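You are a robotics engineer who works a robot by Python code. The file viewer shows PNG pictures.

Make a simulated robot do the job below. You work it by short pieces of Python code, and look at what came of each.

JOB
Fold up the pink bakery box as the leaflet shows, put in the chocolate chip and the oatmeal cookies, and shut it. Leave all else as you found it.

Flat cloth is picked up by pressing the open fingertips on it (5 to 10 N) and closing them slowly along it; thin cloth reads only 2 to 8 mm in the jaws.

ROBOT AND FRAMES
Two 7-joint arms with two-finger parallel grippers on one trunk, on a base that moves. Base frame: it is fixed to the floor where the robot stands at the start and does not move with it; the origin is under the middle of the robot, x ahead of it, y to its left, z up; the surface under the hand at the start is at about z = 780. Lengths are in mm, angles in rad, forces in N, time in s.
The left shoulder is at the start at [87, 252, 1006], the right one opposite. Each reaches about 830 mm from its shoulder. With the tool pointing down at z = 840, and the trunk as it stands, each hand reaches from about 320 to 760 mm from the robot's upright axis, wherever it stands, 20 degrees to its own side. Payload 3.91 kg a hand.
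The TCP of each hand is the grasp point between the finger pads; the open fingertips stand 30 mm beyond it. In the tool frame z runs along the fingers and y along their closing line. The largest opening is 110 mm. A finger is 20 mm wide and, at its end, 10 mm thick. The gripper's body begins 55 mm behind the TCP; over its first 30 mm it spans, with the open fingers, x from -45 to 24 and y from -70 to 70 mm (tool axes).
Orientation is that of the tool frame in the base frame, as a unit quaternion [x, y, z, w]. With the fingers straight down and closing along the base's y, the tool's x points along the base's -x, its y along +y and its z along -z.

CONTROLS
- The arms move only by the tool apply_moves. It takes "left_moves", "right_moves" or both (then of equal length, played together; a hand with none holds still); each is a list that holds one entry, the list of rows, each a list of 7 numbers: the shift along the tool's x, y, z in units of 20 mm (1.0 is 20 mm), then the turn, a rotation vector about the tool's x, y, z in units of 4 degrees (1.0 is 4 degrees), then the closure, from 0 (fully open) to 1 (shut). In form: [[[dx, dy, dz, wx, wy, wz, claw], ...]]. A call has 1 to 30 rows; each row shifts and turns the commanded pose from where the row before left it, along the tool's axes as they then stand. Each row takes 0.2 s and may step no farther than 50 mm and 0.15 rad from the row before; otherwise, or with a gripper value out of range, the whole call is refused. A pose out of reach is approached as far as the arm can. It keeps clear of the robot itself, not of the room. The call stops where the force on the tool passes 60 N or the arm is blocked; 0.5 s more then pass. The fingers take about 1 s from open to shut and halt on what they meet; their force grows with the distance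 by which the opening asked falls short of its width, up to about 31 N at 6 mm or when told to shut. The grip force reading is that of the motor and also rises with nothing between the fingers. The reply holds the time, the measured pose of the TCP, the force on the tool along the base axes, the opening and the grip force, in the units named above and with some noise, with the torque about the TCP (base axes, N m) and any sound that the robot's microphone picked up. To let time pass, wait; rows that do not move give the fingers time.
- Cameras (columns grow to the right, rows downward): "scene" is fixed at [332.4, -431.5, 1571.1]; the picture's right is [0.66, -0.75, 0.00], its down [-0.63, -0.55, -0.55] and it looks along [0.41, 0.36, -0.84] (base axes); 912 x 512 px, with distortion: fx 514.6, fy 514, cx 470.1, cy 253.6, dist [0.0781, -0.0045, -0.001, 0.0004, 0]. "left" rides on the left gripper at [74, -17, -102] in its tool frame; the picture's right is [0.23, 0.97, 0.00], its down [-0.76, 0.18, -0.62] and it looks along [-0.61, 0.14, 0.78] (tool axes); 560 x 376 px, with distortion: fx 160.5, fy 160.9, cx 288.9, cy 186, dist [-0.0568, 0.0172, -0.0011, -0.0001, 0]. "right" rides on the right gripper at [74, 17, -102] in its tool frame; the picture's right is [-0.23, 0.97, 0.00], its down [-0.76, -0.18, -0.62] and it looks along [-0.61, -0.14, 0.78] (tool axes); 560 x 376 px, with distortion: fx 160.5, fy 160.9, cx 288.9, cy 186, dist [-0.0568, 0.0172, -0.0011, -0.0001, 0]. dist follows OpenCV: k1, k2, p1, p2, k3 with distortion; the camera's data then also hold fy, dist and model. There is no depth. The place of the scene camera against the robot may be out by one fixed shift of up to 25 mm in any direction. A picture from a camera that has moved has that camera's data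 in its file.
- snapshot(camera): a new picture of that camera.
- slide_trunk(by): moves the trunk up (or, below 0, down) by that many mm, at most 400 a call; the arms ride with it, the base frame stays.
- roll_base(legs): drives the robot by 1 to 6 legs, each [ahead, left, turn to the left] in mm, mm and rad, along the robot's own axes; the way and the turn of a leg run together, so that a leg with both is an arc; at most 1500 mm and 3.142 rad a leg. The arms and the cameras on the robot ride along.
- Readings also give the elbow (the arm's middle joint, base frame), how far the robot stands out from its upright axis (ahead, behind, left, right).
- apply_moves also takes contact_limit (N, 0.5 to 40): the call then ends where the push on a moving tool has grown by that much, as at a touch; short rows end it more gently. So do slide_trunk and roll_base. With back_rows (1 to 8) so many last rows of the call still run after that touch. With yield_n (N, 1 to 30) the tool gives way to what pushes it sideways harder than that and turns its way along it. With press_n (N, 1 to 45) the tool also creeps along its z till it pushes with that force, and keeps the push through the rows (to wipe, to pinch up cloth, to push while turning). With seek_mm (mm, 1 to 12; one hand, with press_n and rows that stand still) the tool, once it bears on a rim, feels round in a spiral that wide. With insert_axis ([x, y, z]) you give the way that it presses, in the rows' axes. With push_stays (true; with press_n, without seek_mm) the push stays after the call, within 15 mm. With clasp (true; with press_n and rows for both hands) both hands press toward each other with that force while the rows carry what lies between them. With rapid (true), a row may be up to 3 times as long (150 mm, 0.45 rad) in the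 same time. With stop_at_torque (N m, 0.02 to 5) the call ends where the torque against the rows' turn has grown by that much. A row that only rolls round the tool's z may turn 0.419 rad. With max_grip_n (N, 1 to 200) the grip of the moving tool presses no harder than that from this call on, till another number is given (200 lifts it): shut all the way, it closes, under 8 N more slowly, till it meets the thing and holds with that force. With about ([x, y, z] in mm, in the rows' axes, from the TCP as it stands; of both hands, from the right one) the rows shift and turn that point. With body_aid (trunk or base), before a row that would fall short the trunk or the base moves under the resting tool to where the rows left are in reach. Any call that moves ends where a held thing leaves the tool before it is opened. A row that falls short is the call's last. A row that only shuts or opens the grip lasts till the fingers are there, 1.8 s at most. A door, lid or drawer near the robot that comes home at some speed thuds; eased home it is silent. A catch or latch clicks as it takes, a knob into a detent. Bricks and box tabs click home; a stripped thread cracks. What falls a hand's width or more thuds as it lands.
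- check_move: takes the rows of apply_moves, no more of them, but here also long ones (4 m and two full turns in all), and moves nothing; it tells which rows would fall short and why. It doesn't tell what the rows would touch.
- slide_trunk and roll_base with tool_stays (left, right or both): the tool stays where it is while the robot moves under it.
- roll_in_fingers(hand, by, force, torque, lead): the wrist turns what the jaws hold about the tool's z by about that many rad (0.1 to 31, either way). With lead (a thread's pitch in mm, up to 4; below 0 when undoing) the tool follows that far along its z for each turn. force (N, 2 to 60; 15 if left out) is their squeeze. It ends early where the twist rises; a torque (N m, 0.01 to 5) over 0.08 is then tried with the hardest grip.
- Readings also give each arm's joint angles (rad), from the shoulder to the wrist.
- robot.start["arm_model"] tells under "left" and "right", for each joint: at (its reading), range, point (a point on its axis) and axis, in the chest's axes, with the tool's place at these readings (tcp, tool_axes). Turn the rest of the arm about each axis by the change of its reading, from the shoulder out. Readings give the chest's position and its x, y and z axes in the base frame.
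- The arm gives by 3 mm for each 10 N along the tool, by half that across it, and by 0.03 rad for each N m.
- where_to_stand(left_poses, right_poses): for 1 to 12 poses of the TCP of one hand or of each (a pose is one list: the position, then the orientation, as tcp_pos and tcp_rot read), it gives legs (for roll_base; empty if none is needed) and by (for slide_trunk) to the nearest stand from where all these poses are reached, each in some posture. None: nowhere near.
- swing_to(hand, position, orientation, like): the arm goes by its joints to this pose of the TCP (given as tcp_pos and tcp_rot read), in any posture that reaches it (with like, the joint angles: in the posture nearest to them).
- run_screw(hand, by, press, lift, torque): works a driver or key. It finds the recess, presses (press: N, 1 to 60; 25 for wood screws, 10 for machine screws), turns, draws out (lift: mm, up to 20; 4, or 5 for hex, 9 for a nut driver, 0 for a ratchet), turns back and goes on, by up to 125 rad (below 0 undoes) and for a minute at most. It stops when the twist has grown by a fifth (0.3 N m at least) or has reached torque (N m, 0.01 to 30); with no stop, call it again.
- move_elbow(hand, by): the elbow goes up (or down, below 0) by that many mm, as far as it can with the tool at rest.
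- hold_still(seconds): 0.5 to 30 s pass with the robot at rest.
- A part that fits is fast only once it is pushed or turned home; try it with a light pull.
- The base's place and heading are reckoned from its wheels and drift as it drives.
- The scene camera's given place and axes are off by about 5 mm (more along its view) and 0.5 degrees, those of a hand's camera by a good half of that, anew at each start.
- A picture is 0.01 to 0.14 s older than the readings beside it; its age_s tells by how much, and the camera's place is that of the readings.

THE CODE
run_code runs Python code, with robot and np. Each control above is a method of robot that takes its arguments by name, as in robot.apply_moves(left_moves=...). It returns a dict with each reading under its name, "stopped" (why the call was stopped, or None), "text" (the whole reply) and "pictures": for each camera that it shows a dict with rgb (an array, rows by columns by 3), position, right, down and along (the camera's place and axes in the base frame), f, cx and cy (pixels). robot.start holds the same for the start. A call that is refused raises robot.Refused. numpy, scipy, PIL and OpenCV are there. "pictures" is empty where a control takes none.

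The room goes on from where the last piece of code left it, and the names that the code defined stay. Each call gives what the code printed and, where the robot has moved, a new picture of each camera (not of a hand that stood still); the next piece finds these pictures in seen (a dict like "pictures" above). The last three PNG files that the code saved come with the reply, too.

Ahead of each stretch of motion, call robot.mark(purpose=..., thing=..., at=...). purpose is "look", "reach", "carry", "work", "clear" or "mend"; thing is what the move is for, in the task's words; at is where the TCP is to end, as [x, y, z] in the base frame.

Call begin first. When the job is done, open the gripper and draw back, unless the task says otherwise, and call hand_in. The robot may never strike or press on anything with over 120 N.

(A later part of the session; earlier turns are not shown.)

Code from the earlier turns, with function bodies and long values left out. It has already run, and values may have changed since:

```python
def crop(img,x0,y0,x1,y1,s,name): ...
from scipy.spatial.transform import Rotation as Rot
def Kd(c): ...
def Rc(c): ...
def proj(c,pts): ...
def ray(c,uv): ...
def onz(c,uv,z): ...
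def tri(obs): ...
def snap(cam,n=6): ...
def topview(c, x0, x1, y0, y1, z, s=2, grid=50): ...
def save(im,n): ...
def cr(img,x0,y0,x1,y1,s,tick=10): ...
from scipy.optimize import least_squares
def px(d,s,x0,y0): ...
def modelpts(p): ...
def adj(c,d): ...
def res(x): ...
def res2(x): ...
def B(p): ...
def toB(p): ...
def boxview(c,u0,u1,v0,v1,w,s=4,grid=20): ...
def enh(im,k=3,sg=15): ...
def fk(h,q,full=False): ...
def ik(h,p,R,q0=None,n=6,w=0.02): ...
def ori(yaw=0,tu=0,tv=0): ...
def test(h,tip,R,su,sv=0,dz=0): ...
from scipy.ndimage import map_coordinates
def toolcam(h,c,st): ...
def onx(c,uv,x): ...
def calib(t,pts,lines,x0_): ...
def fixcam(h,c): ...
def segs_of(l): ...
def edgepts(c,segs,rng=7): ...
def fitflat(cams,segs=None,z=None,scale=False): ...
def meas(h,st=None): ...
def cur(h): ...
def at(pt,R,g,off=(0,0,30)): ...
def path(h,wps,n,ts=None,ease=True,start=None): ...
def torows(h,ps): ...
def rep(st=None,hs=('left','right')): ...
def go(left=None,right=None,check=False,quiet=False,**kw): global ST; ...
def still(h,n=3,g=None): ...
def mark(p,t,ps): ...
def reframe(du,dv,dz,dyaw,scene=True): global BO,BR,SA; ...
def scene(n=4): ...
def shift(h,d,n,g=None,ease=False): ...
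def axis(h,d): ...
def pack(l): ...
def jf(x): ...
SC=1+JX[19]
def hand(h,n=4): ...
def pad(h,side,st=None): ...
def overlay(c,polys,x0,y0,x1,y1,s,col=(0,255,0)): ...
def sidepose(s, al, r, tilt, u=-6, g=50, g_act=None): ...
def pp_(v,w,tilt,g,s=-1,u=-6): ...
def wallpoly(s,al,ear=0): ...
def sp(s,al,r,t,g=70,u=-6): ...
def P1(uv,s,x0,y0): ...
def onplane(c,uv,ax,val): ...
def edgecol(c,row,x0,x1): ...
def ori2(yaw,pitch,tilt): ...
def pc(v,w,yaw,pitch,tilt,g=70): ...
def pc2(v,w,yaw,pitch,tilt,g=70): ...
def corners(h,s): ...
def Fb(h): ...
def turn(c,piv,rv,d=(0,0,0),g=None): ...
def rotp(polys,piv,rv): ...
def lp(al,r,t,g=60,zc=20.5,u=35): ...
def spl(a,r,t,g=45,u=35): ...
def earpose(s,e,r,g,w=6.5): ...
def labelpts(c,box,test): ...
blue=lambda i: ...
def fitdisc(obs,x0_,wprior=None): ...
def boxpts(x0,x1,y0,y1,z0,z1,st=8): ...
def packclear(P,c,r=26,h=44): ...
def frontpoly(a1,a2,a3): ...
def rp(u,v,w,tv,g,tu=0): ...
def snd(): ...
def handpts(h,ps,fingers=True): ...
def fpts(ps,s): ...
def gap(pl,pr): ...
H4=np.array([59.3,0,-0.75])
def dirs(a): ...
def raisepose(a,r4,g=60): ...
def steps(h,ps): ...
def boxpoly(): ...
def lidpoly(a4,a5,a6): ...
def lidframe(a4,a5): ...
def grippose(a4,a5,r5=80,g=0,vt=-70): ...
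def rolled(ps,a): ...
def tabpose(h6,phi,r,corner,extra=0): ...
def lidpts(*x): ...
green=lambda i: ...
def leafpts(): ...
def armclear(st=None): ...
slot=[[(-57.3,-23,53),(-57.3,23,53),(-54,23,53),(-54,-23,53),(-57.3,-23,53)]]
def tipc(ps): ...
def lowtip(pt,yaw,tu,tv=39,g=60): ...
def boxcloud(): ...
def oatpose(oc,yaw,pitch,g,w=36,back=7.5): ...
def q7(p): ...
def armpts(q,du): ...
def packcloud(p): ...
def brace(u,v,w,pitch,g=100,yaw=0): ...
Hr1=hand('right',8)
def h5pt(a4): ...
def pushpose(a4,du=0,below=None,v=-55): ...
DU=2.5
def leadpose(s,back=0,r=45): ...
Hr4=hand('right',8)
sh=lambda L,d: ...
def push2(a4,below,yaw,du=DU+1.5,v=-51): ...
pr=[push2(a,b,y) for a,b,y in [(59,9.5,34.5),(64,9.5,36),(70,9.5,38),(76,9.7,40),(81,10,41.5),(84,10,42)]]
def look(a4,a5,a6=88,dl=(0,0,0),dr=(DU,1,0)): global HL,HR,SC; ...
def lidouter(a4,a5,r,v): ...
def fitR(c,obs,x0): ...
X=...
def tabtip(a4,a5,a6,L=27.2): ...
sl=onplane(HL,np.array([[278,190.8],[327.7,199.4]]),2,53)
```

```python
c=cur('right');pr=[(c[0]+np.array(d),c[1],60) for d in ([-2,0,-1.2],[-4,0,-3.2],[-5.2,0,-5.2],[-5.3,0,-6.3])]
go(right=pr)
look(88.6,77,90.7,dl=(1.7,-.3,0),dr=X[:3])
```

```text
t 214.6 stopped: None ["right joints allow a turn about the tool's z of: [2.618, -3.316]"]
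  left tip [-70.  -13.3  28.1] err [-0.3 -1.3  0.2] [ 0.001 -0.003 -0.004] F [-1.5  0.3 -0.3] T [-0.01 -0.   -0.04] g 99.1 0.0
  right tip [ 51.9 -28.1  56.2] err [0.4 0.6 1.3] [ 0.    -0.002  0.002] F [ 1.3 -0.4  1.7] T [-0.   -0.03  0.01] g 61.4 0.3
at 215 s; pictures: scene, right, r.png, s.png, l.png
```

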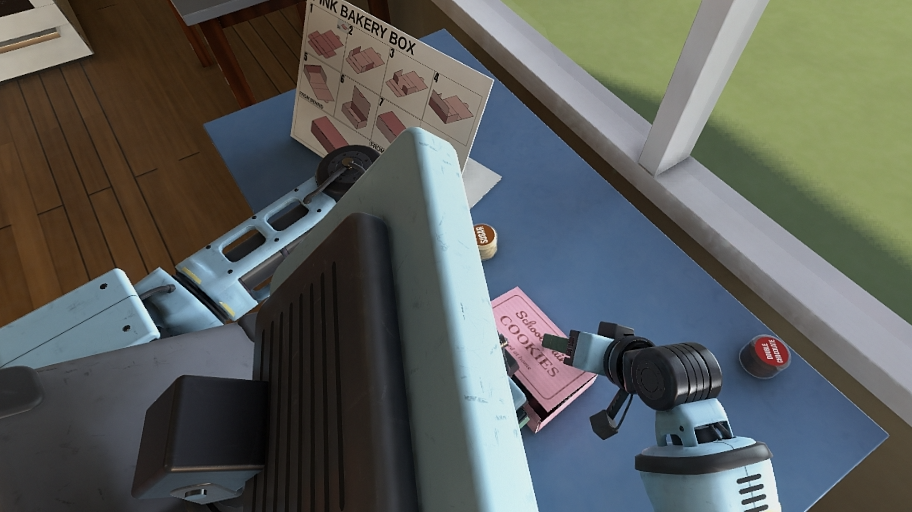

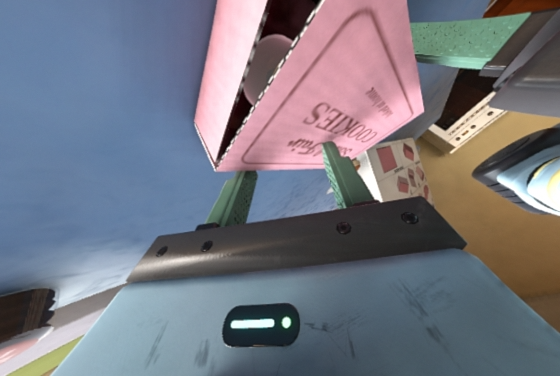

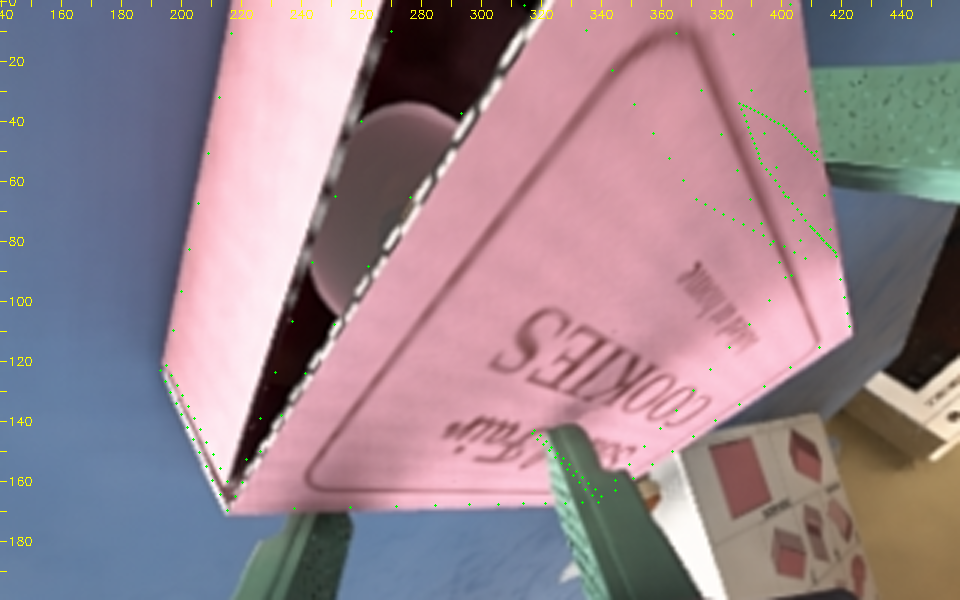

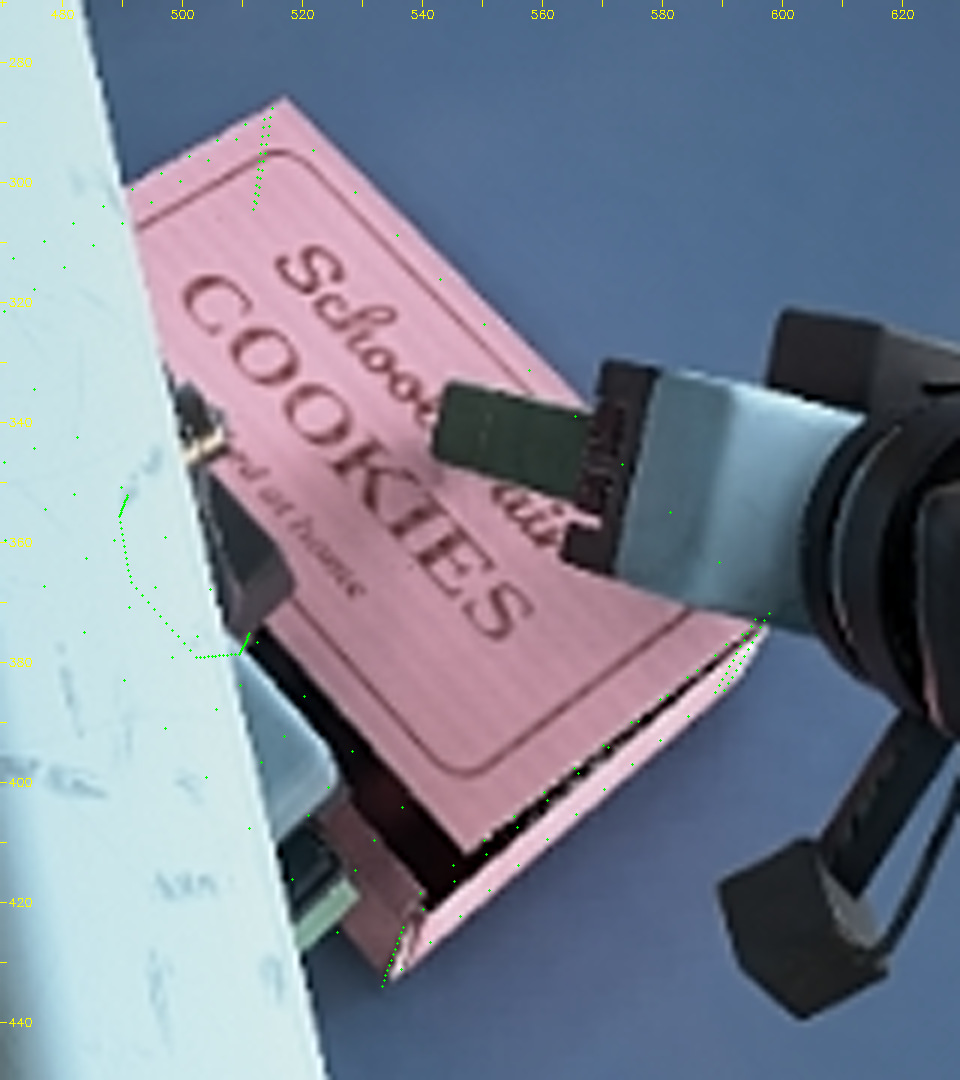

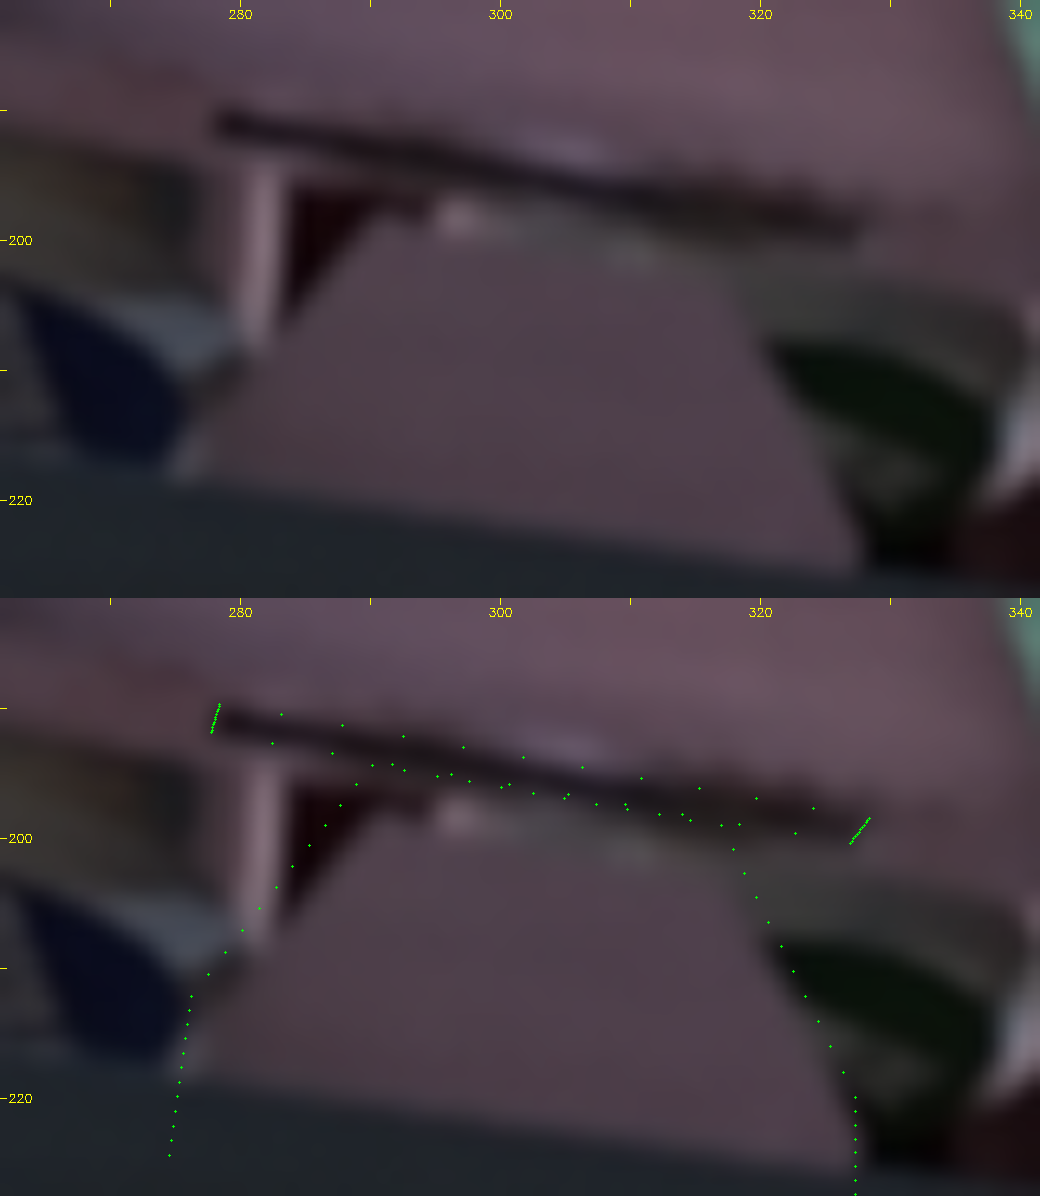

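```python
save(cr(HR['rgb'],180,105,270,180,12),'a.png')
X2=fitR(HR,dict(swtop=(215.3,161.5),swbot=(193.8,120.5),swtopl=(263.5,0),swbotl=(215.3,0),h5r=(215,171.7),h6l=(423.8,111),ledge=(324.5,0),fedge=(406,0),h5l=(320,168)),[3,3,2,0.1,88,76,57])
for Xx in (X2,):
    tt=tabtip(Xx[4],Xx[5],90.7);print(tt.round(1),'left sees',(onplane(HL,np.array([[290,197.8],[316.7,202.4]]),2,tt[2]+0.2).mean(0)-sl.mean(0)).round(1))
```

```text
[ 1.95  2.2   1.33  0.3  86.42 76.84 56.9 ] [ 0.8  0.8 -0.2 -1.  -1.6  0.5 -1.  -0.7  0.9  0.6  0.5  0.6  0.3 -0.1]
[-54.   0.  60.] left sees [-2.8 -1.   7.2]
at 215 s; pictures: a.png
```

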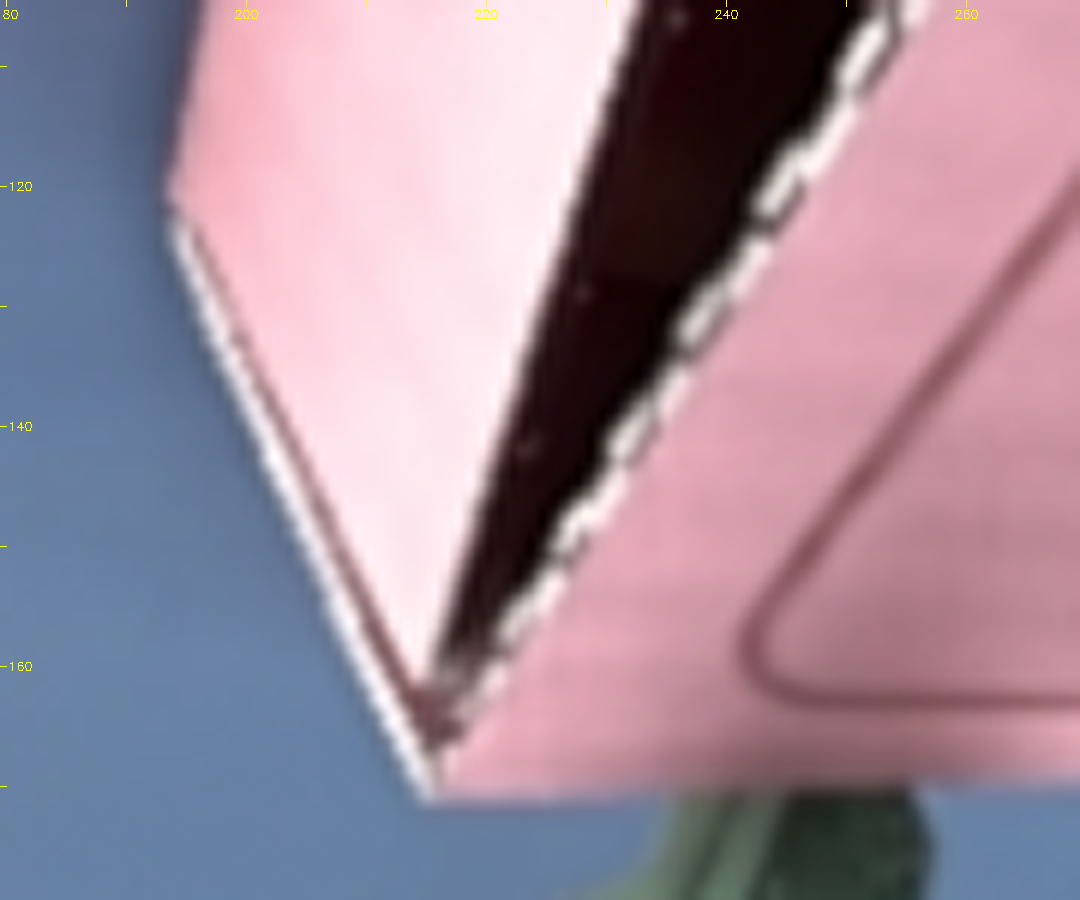

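```python
X2=fitR(HR,dict(swtop=(215,164.3),swbot=(193.8,121.5),swtopl=(264.5,0),swbotl=(215.3,0),h5r=(215,171.5),h6l=(423.8,111),ledge=(324.5,0),fedge=(406,0),h5l=(320,168)),[3,3,2,0.1,88,76,57])
tt=tabtip(X2[4],X2[5],90.7);print(tt.round(1))
for w in (56,57,58,59,60): print(w,(onplane(HL,np.array([[290,197.8],[316.7,202.4]]),2,w)-sl.mean(0)).round(1).tolist())
print(toB(HL['position']))
```

```text
[ 3.95  2.35  1.38  0.25 88.58 74.84 56.97] [ 0.5  0.3 -0.4 -0.4 -1.4  0.3 -0.7 -0.4  0.9  0.5  0.5  0.5  0.2 -0. ]
[-56.1   0.   59.8]
56 [[3.2, -11.5, 3.0], [3.3, 13.4, 3.0]]
57 [[1.7, -11.8, 4.0], [1.9, 12.8, 4.0]]
58 [[0.3, -12.1, 5.0], [0.5, 12.2, 5.0]]
59 [[-1.1, -12.4, 6.0], [-1.0, 11.6, 6.0]]
60 [[-2.5, -12.7, 7.0], [-2.4, 11.0, 7.0]]
[-165.45337415  -34.90607639  136.53920312]
at 215 s; pictures: none, as the robot has not moved
```

```python
go(right=shift('right',[0,0,-3.8],3)+[(cur('right')[0]+[0,0,-3.8],cur('right')[1],60)]*2)
look(88.6,79,90.7,dl=(1.7,-.3,0),dr=X2[:3])
```

```text
t 215.8 stopped: None ["right joints allow a turn about the tool's z of: [2.618, -3.316]"]
  left tip [-70.1 -13.3  28.1] err [-0.4 -1.3  0.2] [ 0.001 -0.003 -0.004] F [-0.5 -0.1  0. ] T [-0.02  0.04 -0.01] g 99.1 0.1
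  right tip [ 51.9 -28.1  54.1] err [0.4 0.5 3. ] [0.004 0.002 0.002] F [ 1.  -0.5  3.4] T [0.06 0.04 0.  ] g 61.5 0.5
at 216 s; pictures: scene, r.png, s.png, l.png
```

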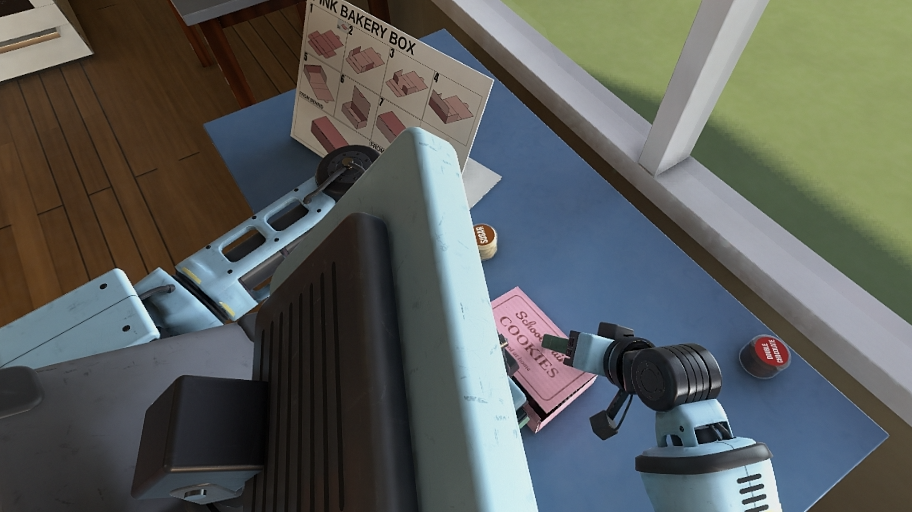

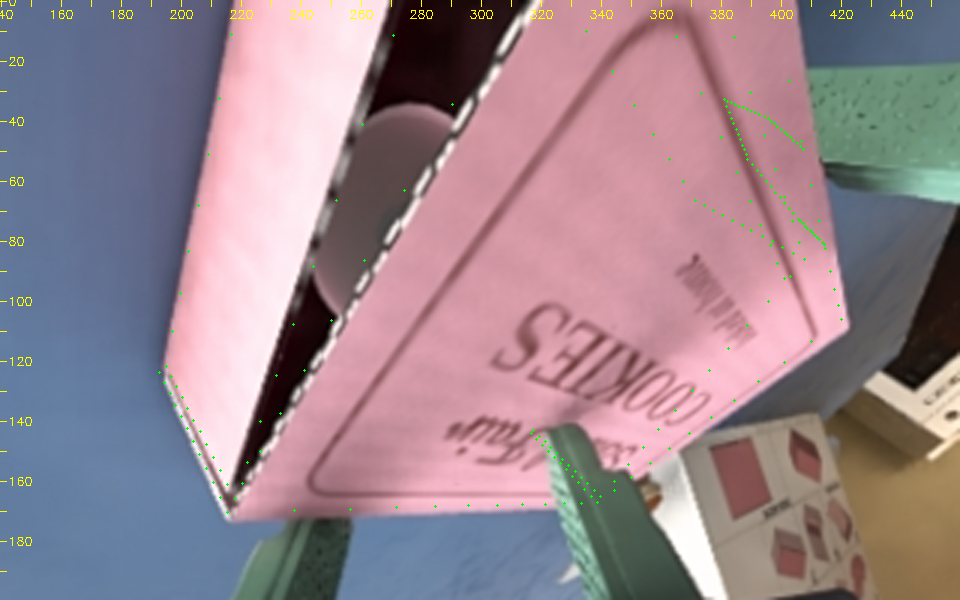

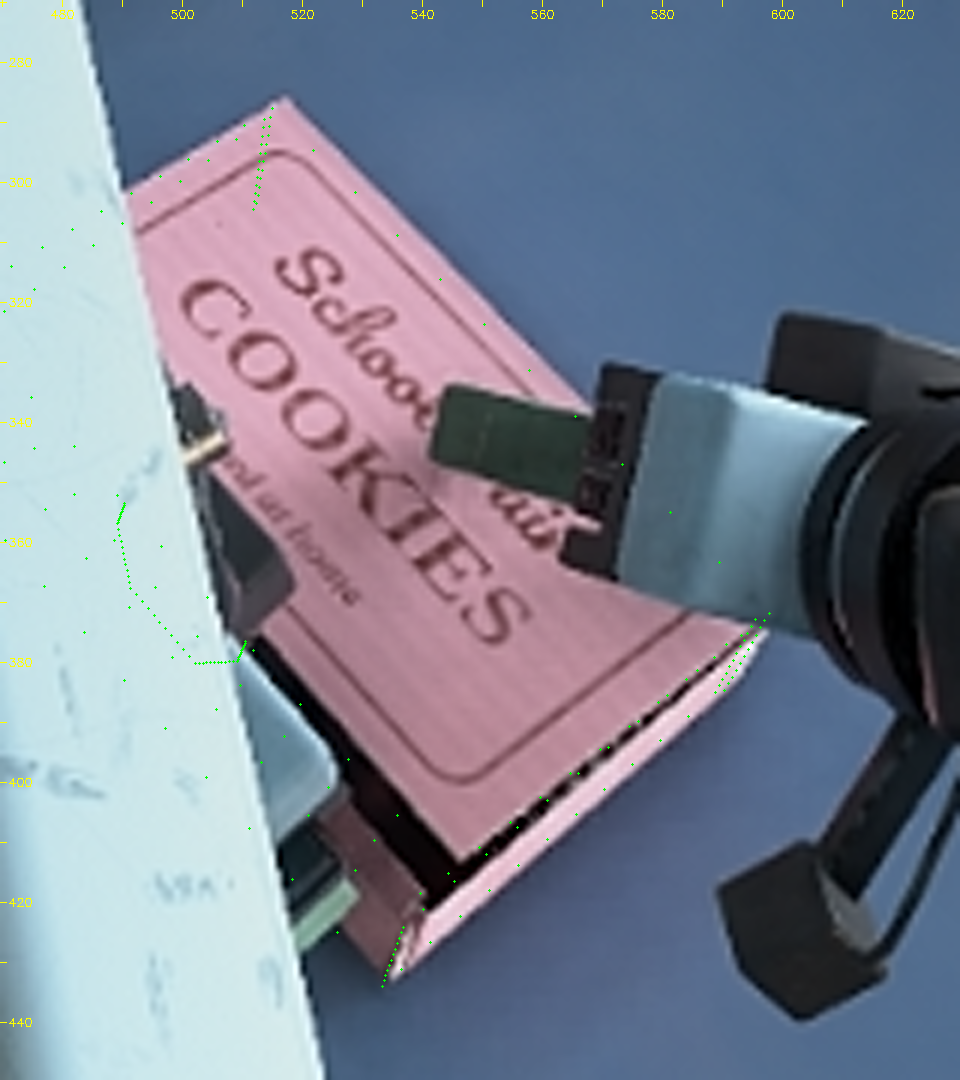

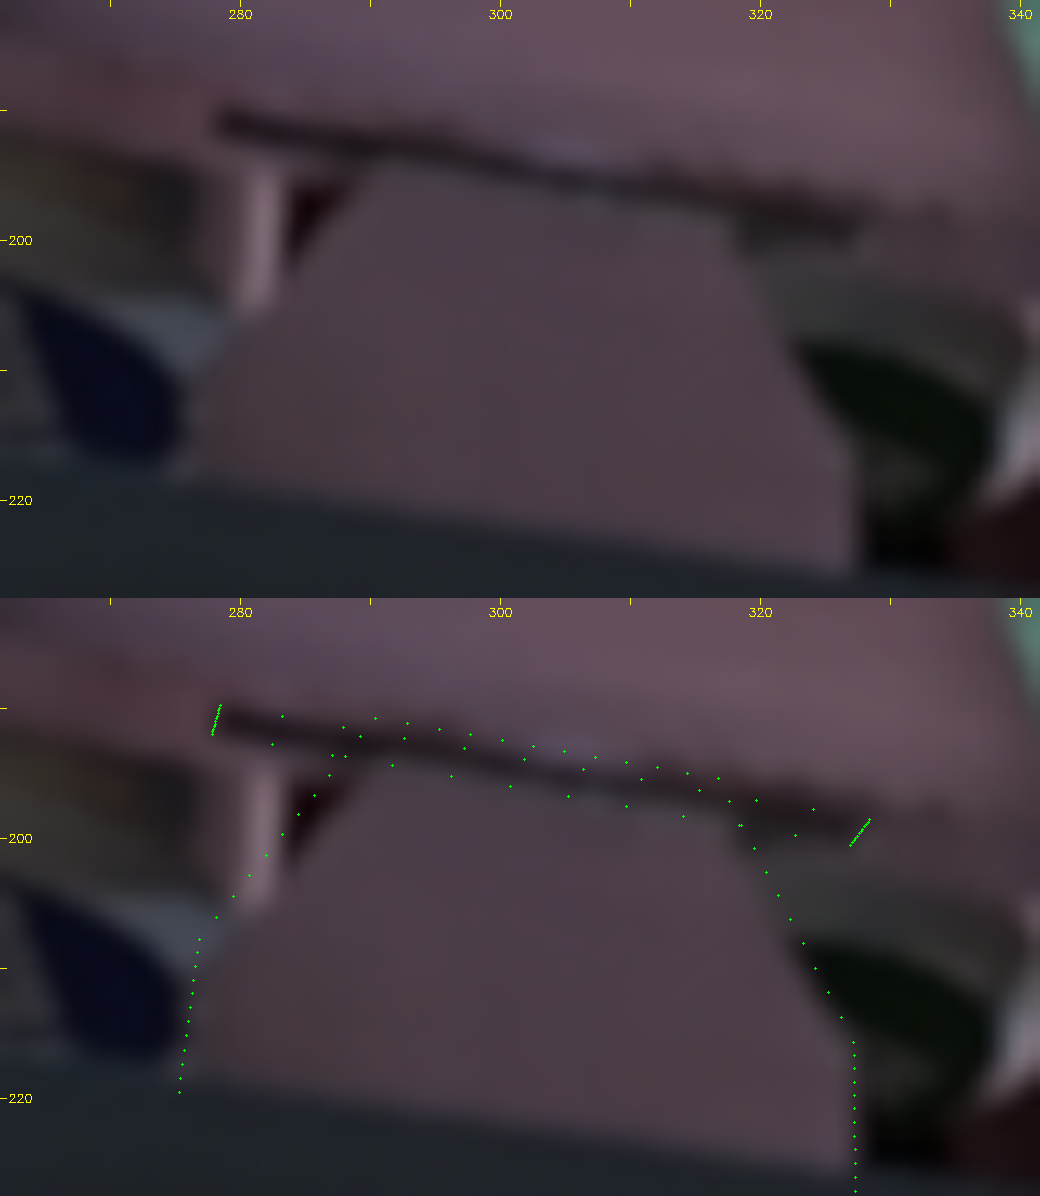

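```python
def prof(c,v0,v1):
    us=np.arange(-6,6.1,0.5);im=c['rgb'].astype(float)[...,0];out=[]
    for u in us:
        uv=proj(c,B(np.array([[sl[:,0].mean()+u,v,53] for v in np.linspace(v0,v1,25)])));out.append(map_coordinates(im,[uv[:,1],uv[:,0]],order=3).mean())
    return us,np.array(out)
HL=hand('left',20)
for v0,v1 in ((-21,-16),(-10,-3),(-3,4),(4,11),(16,21)):
    us,p=prof(HL,v0,v1);print((v0,v1),p.round().astype(int).tolist(),'min at',us[p.argmin()])
im=np.clip((HL['rgb'].astype(float)-20)*3.2,0,255).astype(np.uint8);save(cr(im,268,182,338,212,16),'l.png')
X3=fitR(HR,dict(swtop=(215.7,165.5),swbot=(194.2,122),swtopl=(267,0),swbotl=(216,0),h5r=(215.7,173.3),h6l=(422.5,108.5),ledge=(320.5,0),fedge=(403.5,0),h5l=(320,169.5)),[3,3,2,0.1,88,76,57]);print(tabtip(X3[4],X3[5],90.7))
```

```text
(-21, -16) [82, 82, 82, 81, 80, 79, 75, 70, 62, 53, 45, 38, 36, 37, 42, 50, 57, 65, 71, 75, 78, 80, 81, 81, 82] min at 0.0
(-10, -3) [83, 81, 79, 76, 72, 68, 63, 57, 50, 44, 41, 40, 43, 48, 55, 60, 65, 68, 70, 72, 72, 73, 73, 73, 73] min at -0.5
(-3, 4) [86, 86, 86, 86, 85, 82, 78, 71, 64, 56, 49, 46, 47, 50, 56, 61, 65, 68, 70, 71, 71, 72, 72, 73, 73] min at -0.5
(4, 11) [85, 82, 79, 75, 70, 66, 61, 55, 50, 46, 44, 45, 48, 53, 59, 64, 68, 70, 72, 73, 74, 74, 74, 74, 75] min at -1.0
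(16, 21) [87, 82, 77, 71, 64, 58, 53, 48, 43, 39, 36, 35, 35, 36, 38, 41, 44, 46, 48, 50, 52, 54, 56, 58, 59] min at 0.0
[ 3.68  1.81  1.73  0.31 87.89 77.62 56.95] [ 0.8  0.4 -0.4 -0.4 -1.4  0.4 -0.7 -0.2  0.6  0.7  0.7  0.3  0.9 -0. ]
[-55.55782885   0.          55.53372828]
at 216 s; pictures: l.png
```

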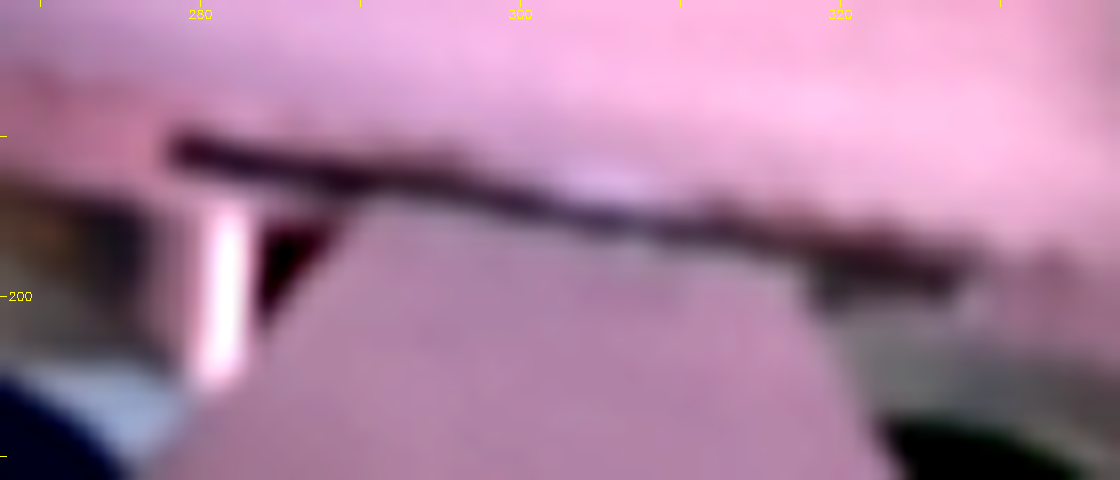

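```python
c=cur('right');pr=[(c[0]+np.array(d),c[1],60) for d in ([-0.3,0,2.2],[-1.0,0,3.4],[-1.3,0,3.4],[-1.3,0,1.5],[-1.3,0,-0.5],[-1.3,0,-0.5],[-1.3,0,-0.5])]
go(right=pr)
def lookL():
    global HL
    HL=hand('left',16)
    for v0,v1 in ((-21,-16),(-10,-3),(-3,4),(4,11),(16,21)):
        us,p=prof(HL,v0,v1);print((v0,v1),p.round().astype(int).tolist(),'min at',us[p.argmin()])
    im=np.clip((HL['rgb'].astype(float)-20)*2.8,0,255).astype(np.uint8);save(cr(im,262,180,342,228,14),'l.png')
lookL()
```

```text
t 217.3 stopped: None ["right joints allow a turn about the tool's z of: [2.618, -3.316]"]
  left tip [-70.  -13.3  28.1] err [-0.3 -1.3  0.2] [ 0.001 -0.003 -0.004] F [-1.  -0.5 -0.3] T [ 0.01  0.07 -0.05] g 99.1 0.1
  right tip [ 50.8 -28.9  51.5] err [ 0.6 -0.2  0.9] [-0.     0.     0.001] F [ 2.1 -0.8  1.1] T [-0.01 -0.03 -0.01] g 61.3 0.0
(-21, -16) [81, 80, 78, 77, 75, 73, 70, 65, 59, 52, 46, 42, 40, 41, 44, 49, 55, 60, 65, 70, 75, 79, 83, 85, 87] min at 0.0
(-10, -3) [83, 80, 76, 72, 68, 65, 62, 61, 60, 60, 61, 61, 62, 62, 62, 63, 64, 65, 65, 66, 67, 68, 69, 70, 71] min at -2.0
(-3, 4) [85, 83, 81, 79, 78, 76, 74, 72, 69, 66, 64, 62, 61, 61, 62, 62, 63, 64, 65, 66, 67, 68, 69, 70, 70] min at 0.5
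(4, 11) [84, 80, 76, 72, 68, 65, 63, 62, 62, 62, 62, 62, 62, 63, 63, 64, 65, 65, 66, 67, 68, 69, 70, 71, 71] min at -2.0
(16, 21) [87, 83, 77, 70, 63, 56, 50, 45, 42, 39, 39, 40, 42, 45, 49, 53, 57, 61, 64, 67, 69, 71, 73, 74, 75] min at -1.0
at 217 s; pictures: scene, l.png
```

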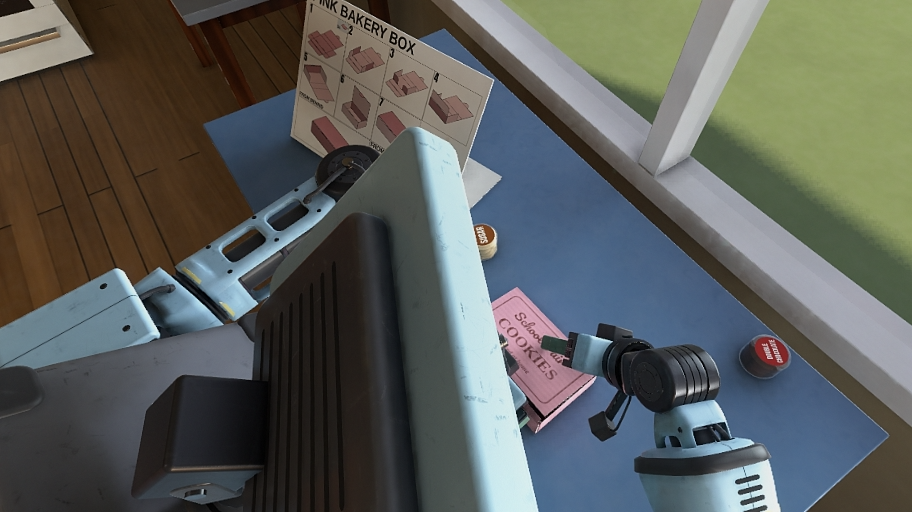

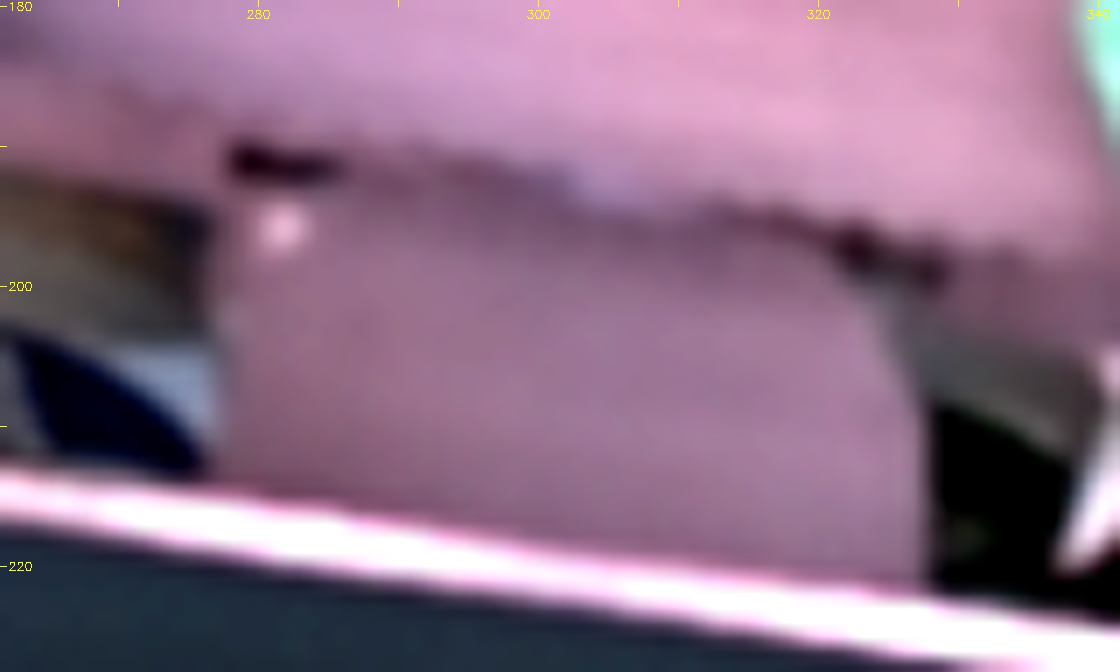

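```python
c=cur('right');pr=[(c[0]+np.array(d),c[1],60) for d in ([-0.1,0,-1.8],[-0.2,0,-3.8],[-0.3,0,-5.8],[-0.4,0,-7.5],[-0.4,0,-9],[-0.4,0,-9],[-0.4,0,-9])]
mark('work','bakery box lid',pr)
go(right=pr)
lookL();HR=hand('right',6);save(cr(HR['rgb'],140,0,460,200,3),'r.png')
```

```text
t 218.8 stopped: None ["right joints allow a turn about the tool's z of: [2.618, -3.316]", 'heard: click']
  left tip [-69.9 -13.3  28.1] err [-0.3 -1.3  0.2] [ 0.    -0.005 -0.002] F [-0.2 -0.  -0.4] T [-0.02 -0.    0.  ] g 99.1 0.1
  right tip [ 49.5 -28.6  44.4] err [-0.3  0.   2.7] [0.006 0.001 0.002] F [-0.8  0.1  5.1] T [0.15 0.15 0.01] g 61.5 0.8
(-21, -16) [84, 83, 81, 79, 77, 75, 73, 71, 70, 68, 66, 64, 62, 61, 61, 61, 61, 62, 62, 62, 62, 63, 65, 70, 76] min at 1.0
(-10, -3) [85, 84, 83, 81, 79, 77, 75, 73, 71, 68, 65, 62, 60, 58, 58, 57, 57, 57, 57, 57, 58, 60, 64, 69, 77] min at 3.0
(-3, 4) [85, 84, 82, 81, 80, 80, 79, 77, 75, 72, 69, 66, 63, 60, 59, 57, 57, 56, 56, 56, 57, 59, 63, 70, 78] min at 3.0
(4, 11) [88, 87, 86, 84, 82, 80, 77, 74, 71, 67, 64, 60, 58, 56, 55, 54, 54, 54, 54, 54, 56, 59, 64, 71, 81] min at 2.5
(16, 21) [91, 90, 88, 86, 83, 81, 79, 76, 74, 71, 68, 66, 64, 63, 63, 63, 63, 63, 63, 63, 63, 64, 67, 73, 80] min at 3.5
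at 219 s; pictures: scene, right, l.png, r.png
```

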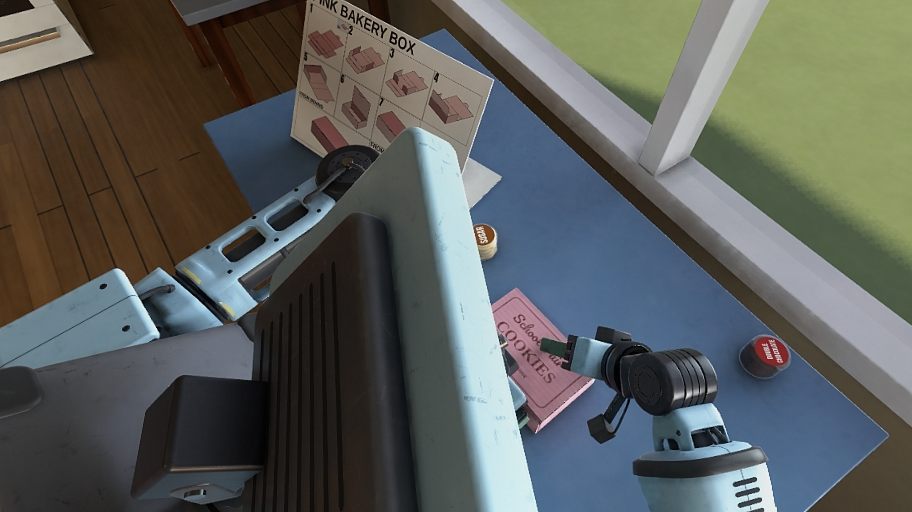

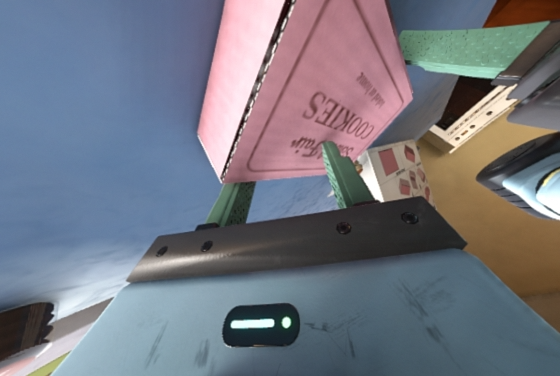

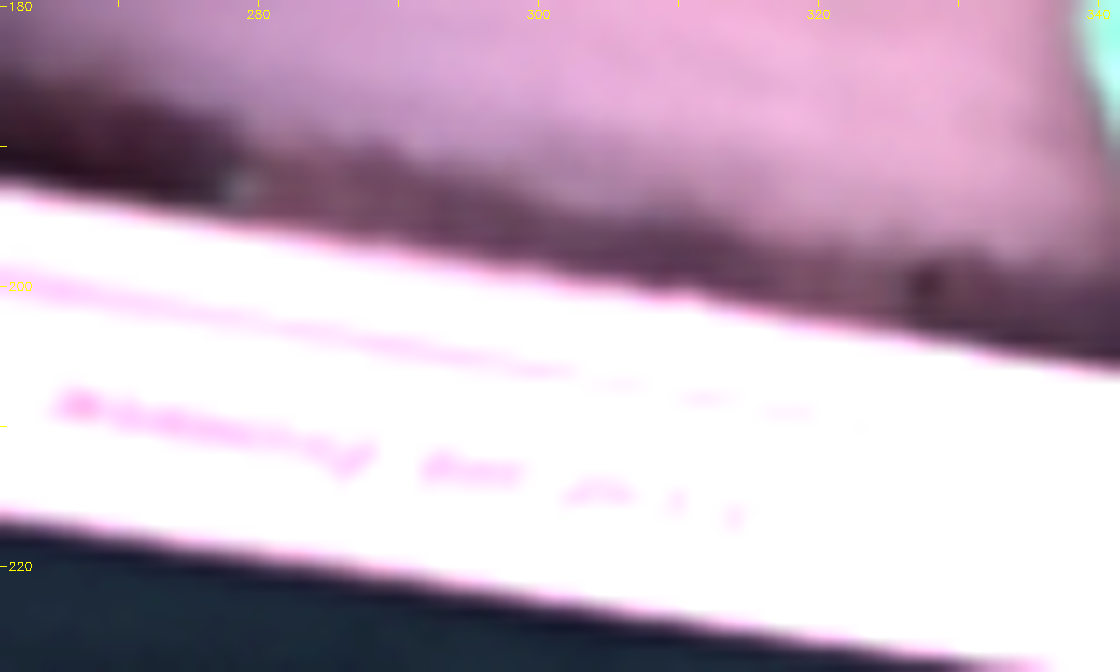

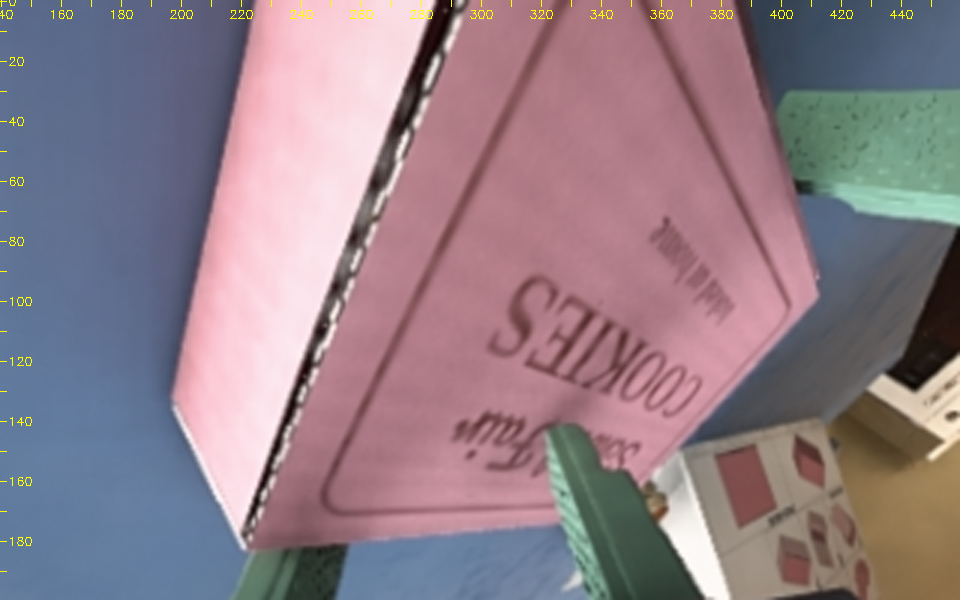

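```python
c=cur('right');pr=[(c[0]+np.array(d),c[1],60) for d in ([0,0,-1.5],[0,0,-3],[0,0,-3],[0,0,-3])]
go(right=pr)
lookL();HR=hand('right',6);save(cr(HR['rgb'],140,0,460,200,3),'r.png');save(cr(HL['rgb'],190,120,410,240,5),'l2.png')
```

```text
t 219.9 stopped: None ["right joints allow a turn about the tool's z of: [2.618, -3.316]"]
  left tip [-70.3 -13.3  28.2] err [-0.7 -1.3  0.3] [ 0.    -0.005 -0.002] F [ 0.2 -0.9  0.6] T [0.01 0.02 0.  ] g 99.1 0.1
  right tip [ 48.2 -27.9  43.8] err [-1.5  0.5  5. ] [0.012 0.002 0.008] F [-2.3 -1.5 10. ] T [0.27 0.26 0.1 ] g 60.9 6.4
(-21, -16) [83, 83, 82, 81, 80, 78, 77, 75, 73, 69, 65, 62, 59, 56, 55, 55, 57, 60, 67, 76, 86, 99, 111, 123, 133] min at 1.5
(-10, -3) [85, 85, 85, 85, 85, 84, 83, 81, 77, 73, 68, 63, 59, 57, 55, 55, 57, 61, 67, 75, 85, 96, 107, 117, 126] min at 1.0
(-3, 4) [86, 86, 87, 89, 90, 91, 90, 88, 84, 79, 73, 67, 62, 58, 57, 56, 58, 61, 67, 75, 84, 95, 106, 116, 125] min at 1.5
(4, 11) [88, 87, 86, 85, 83, 81, 79, 76, 72, 68, 63, 58, 54, 51, 49, 50, 52, 57, 65, 75, 87, 99, 111, 122, 132] min at 1.0
(16, 21) [91, 90, 89, 87, 85, 83, 80, 77, 74, 70, 66, 63, 60, 58, 56, 55, 57, 61, 67, 77, 90, 104, 118, 131, 142] min at 1.5
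at 220 s; pictures: scene, l.png, r.png, l2.png
```

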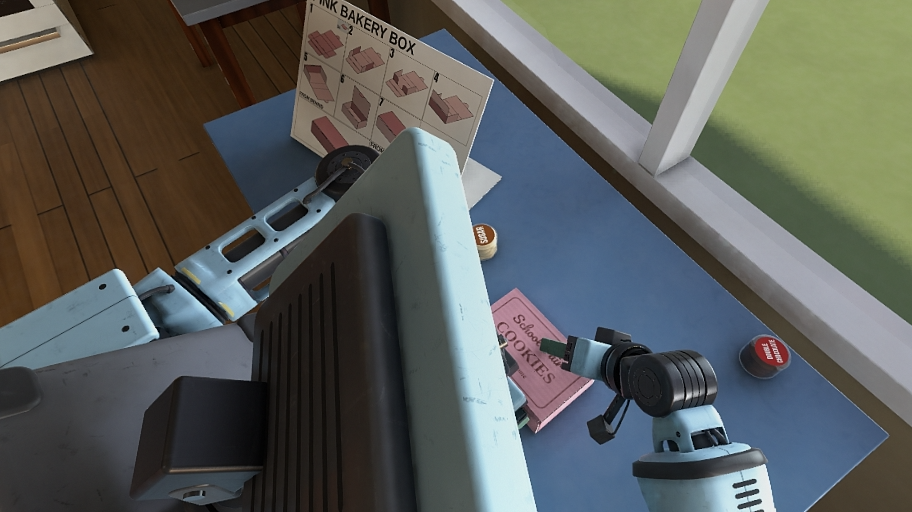

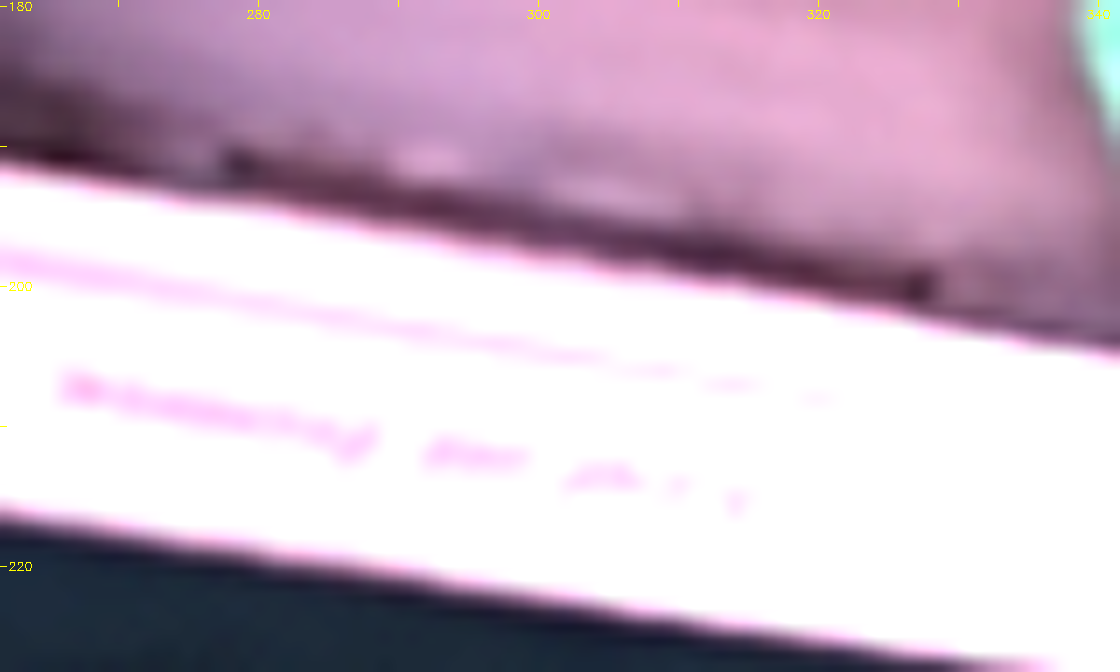

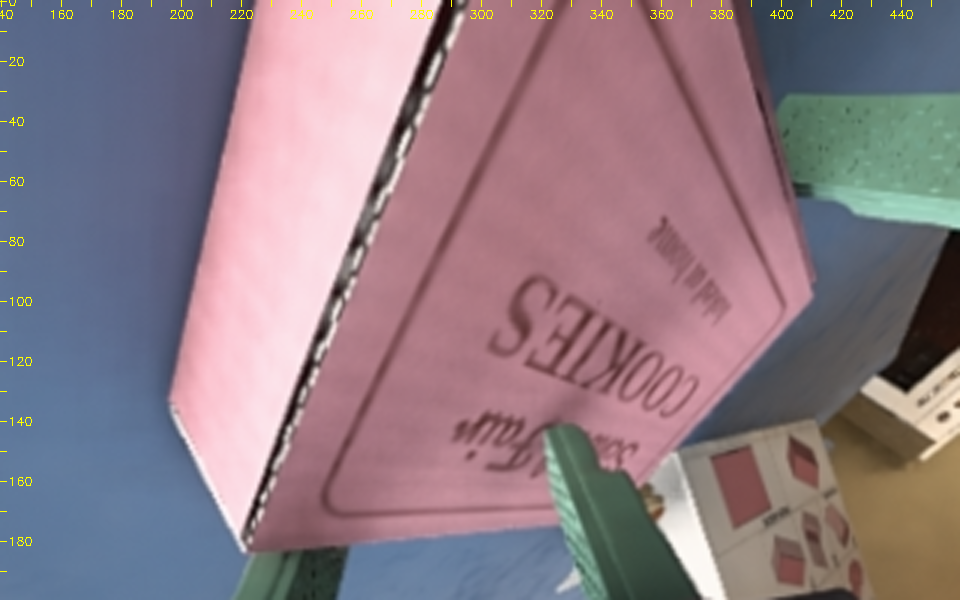

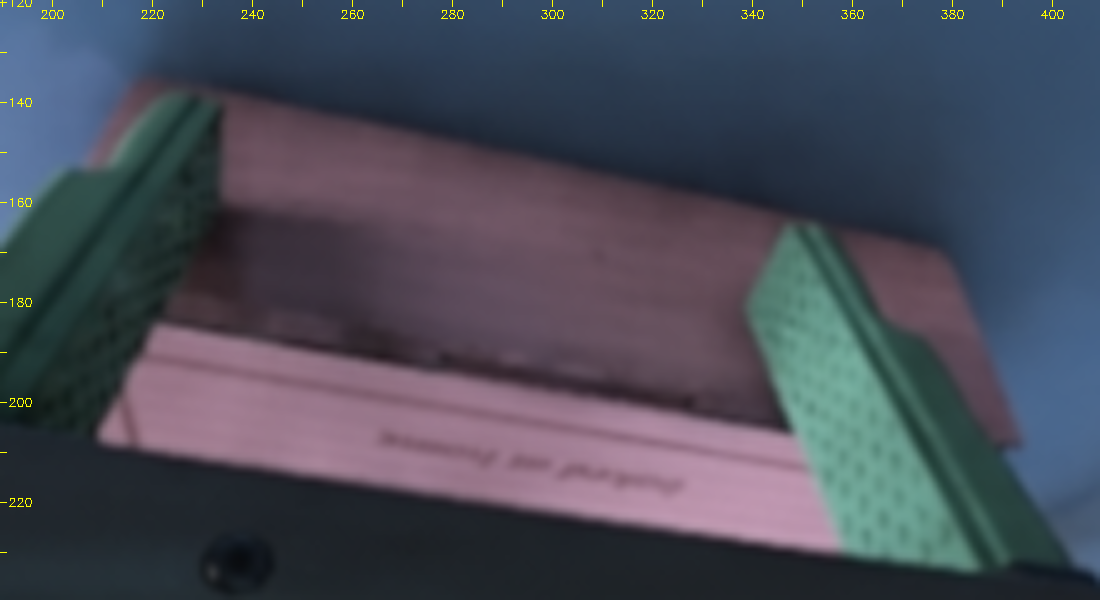

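```python
c=cur('right');pr=[(c[0]+np.array(d),c[1],60) for d in ([0.8,0,3.5],[2.5,0,6.5],[7,-3,13],[12,-10,24])]
mark('clear','bakery box',[(c[0]+[10,-130,110],c[1],110)])
go(right=pr)
lookL();HR=hand('right',6);save(cr(HR['rgb'],140,0,460,200,3),'r.png');save(cr(HL['rgb'],190,120,410,240,5),'l2.png')
```

```text
t 221.1 stopped: None ["right joints allow a turn about the tool's z of: [2.793, -3.142]"]
  left tip [-69.7 -13.3  28.1] err [-0.1 -1.3  0.2] [ 0.    -0.005 -0.002] F [-0.9 -1.2  0.1] T [ 0.03 -0.01 -0.03] g 99.1 0.1
  right tip [ 62.6 -37.5  63.2] err [0.8 1.3 0.6] [ 0.001 -0.001  0.001] F [-0.  -0.3  0.3] T [0.02 0.02 0.  ] g 58.9 0.1
(-21, -16) [81, 81, 81, 80, 80, 80, 79, 79, 77, 76, 73, 70, 66, 62, 58, 56, 55, 54, 55, 59, 65, 74, 86, 99, 112] min at 2.5
(-10, -3) [84, 83, 83, 84, 85, 87, 89, 90, 90, 88, 85, 79, 73, 67, 61, 57, 54, 53, 54, 59, 65, 75, 86, 97, 109] min at 2.5
(-3, 4) [87, 86, 86, 86, 86, 87, 87, 87, 87, 85, 81, 77, 71, 65, 59, 55, 52, 52, 54, 59, 67, 76, 88, 100, 113] min at 2.5
(4, 11) [90, 89, 89, 89, 89, 88, 87, 86, 84, 81, 77, 73, 68, 64, 60, 56, 54, 54, 56, 61, 69, 79, 92, 105, 119] min at 2.5
(16, 21) [92, 91, 91, 90, 90, 90, 90, 90, 89, 87, 84, 80, 75, 71, 67, 63, 61, 60, 62, 66, 74, 84, 97, 111, 124] min at 2.5
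at 221 s; pictures: scene, right, l.png, r.png, l2.png
```

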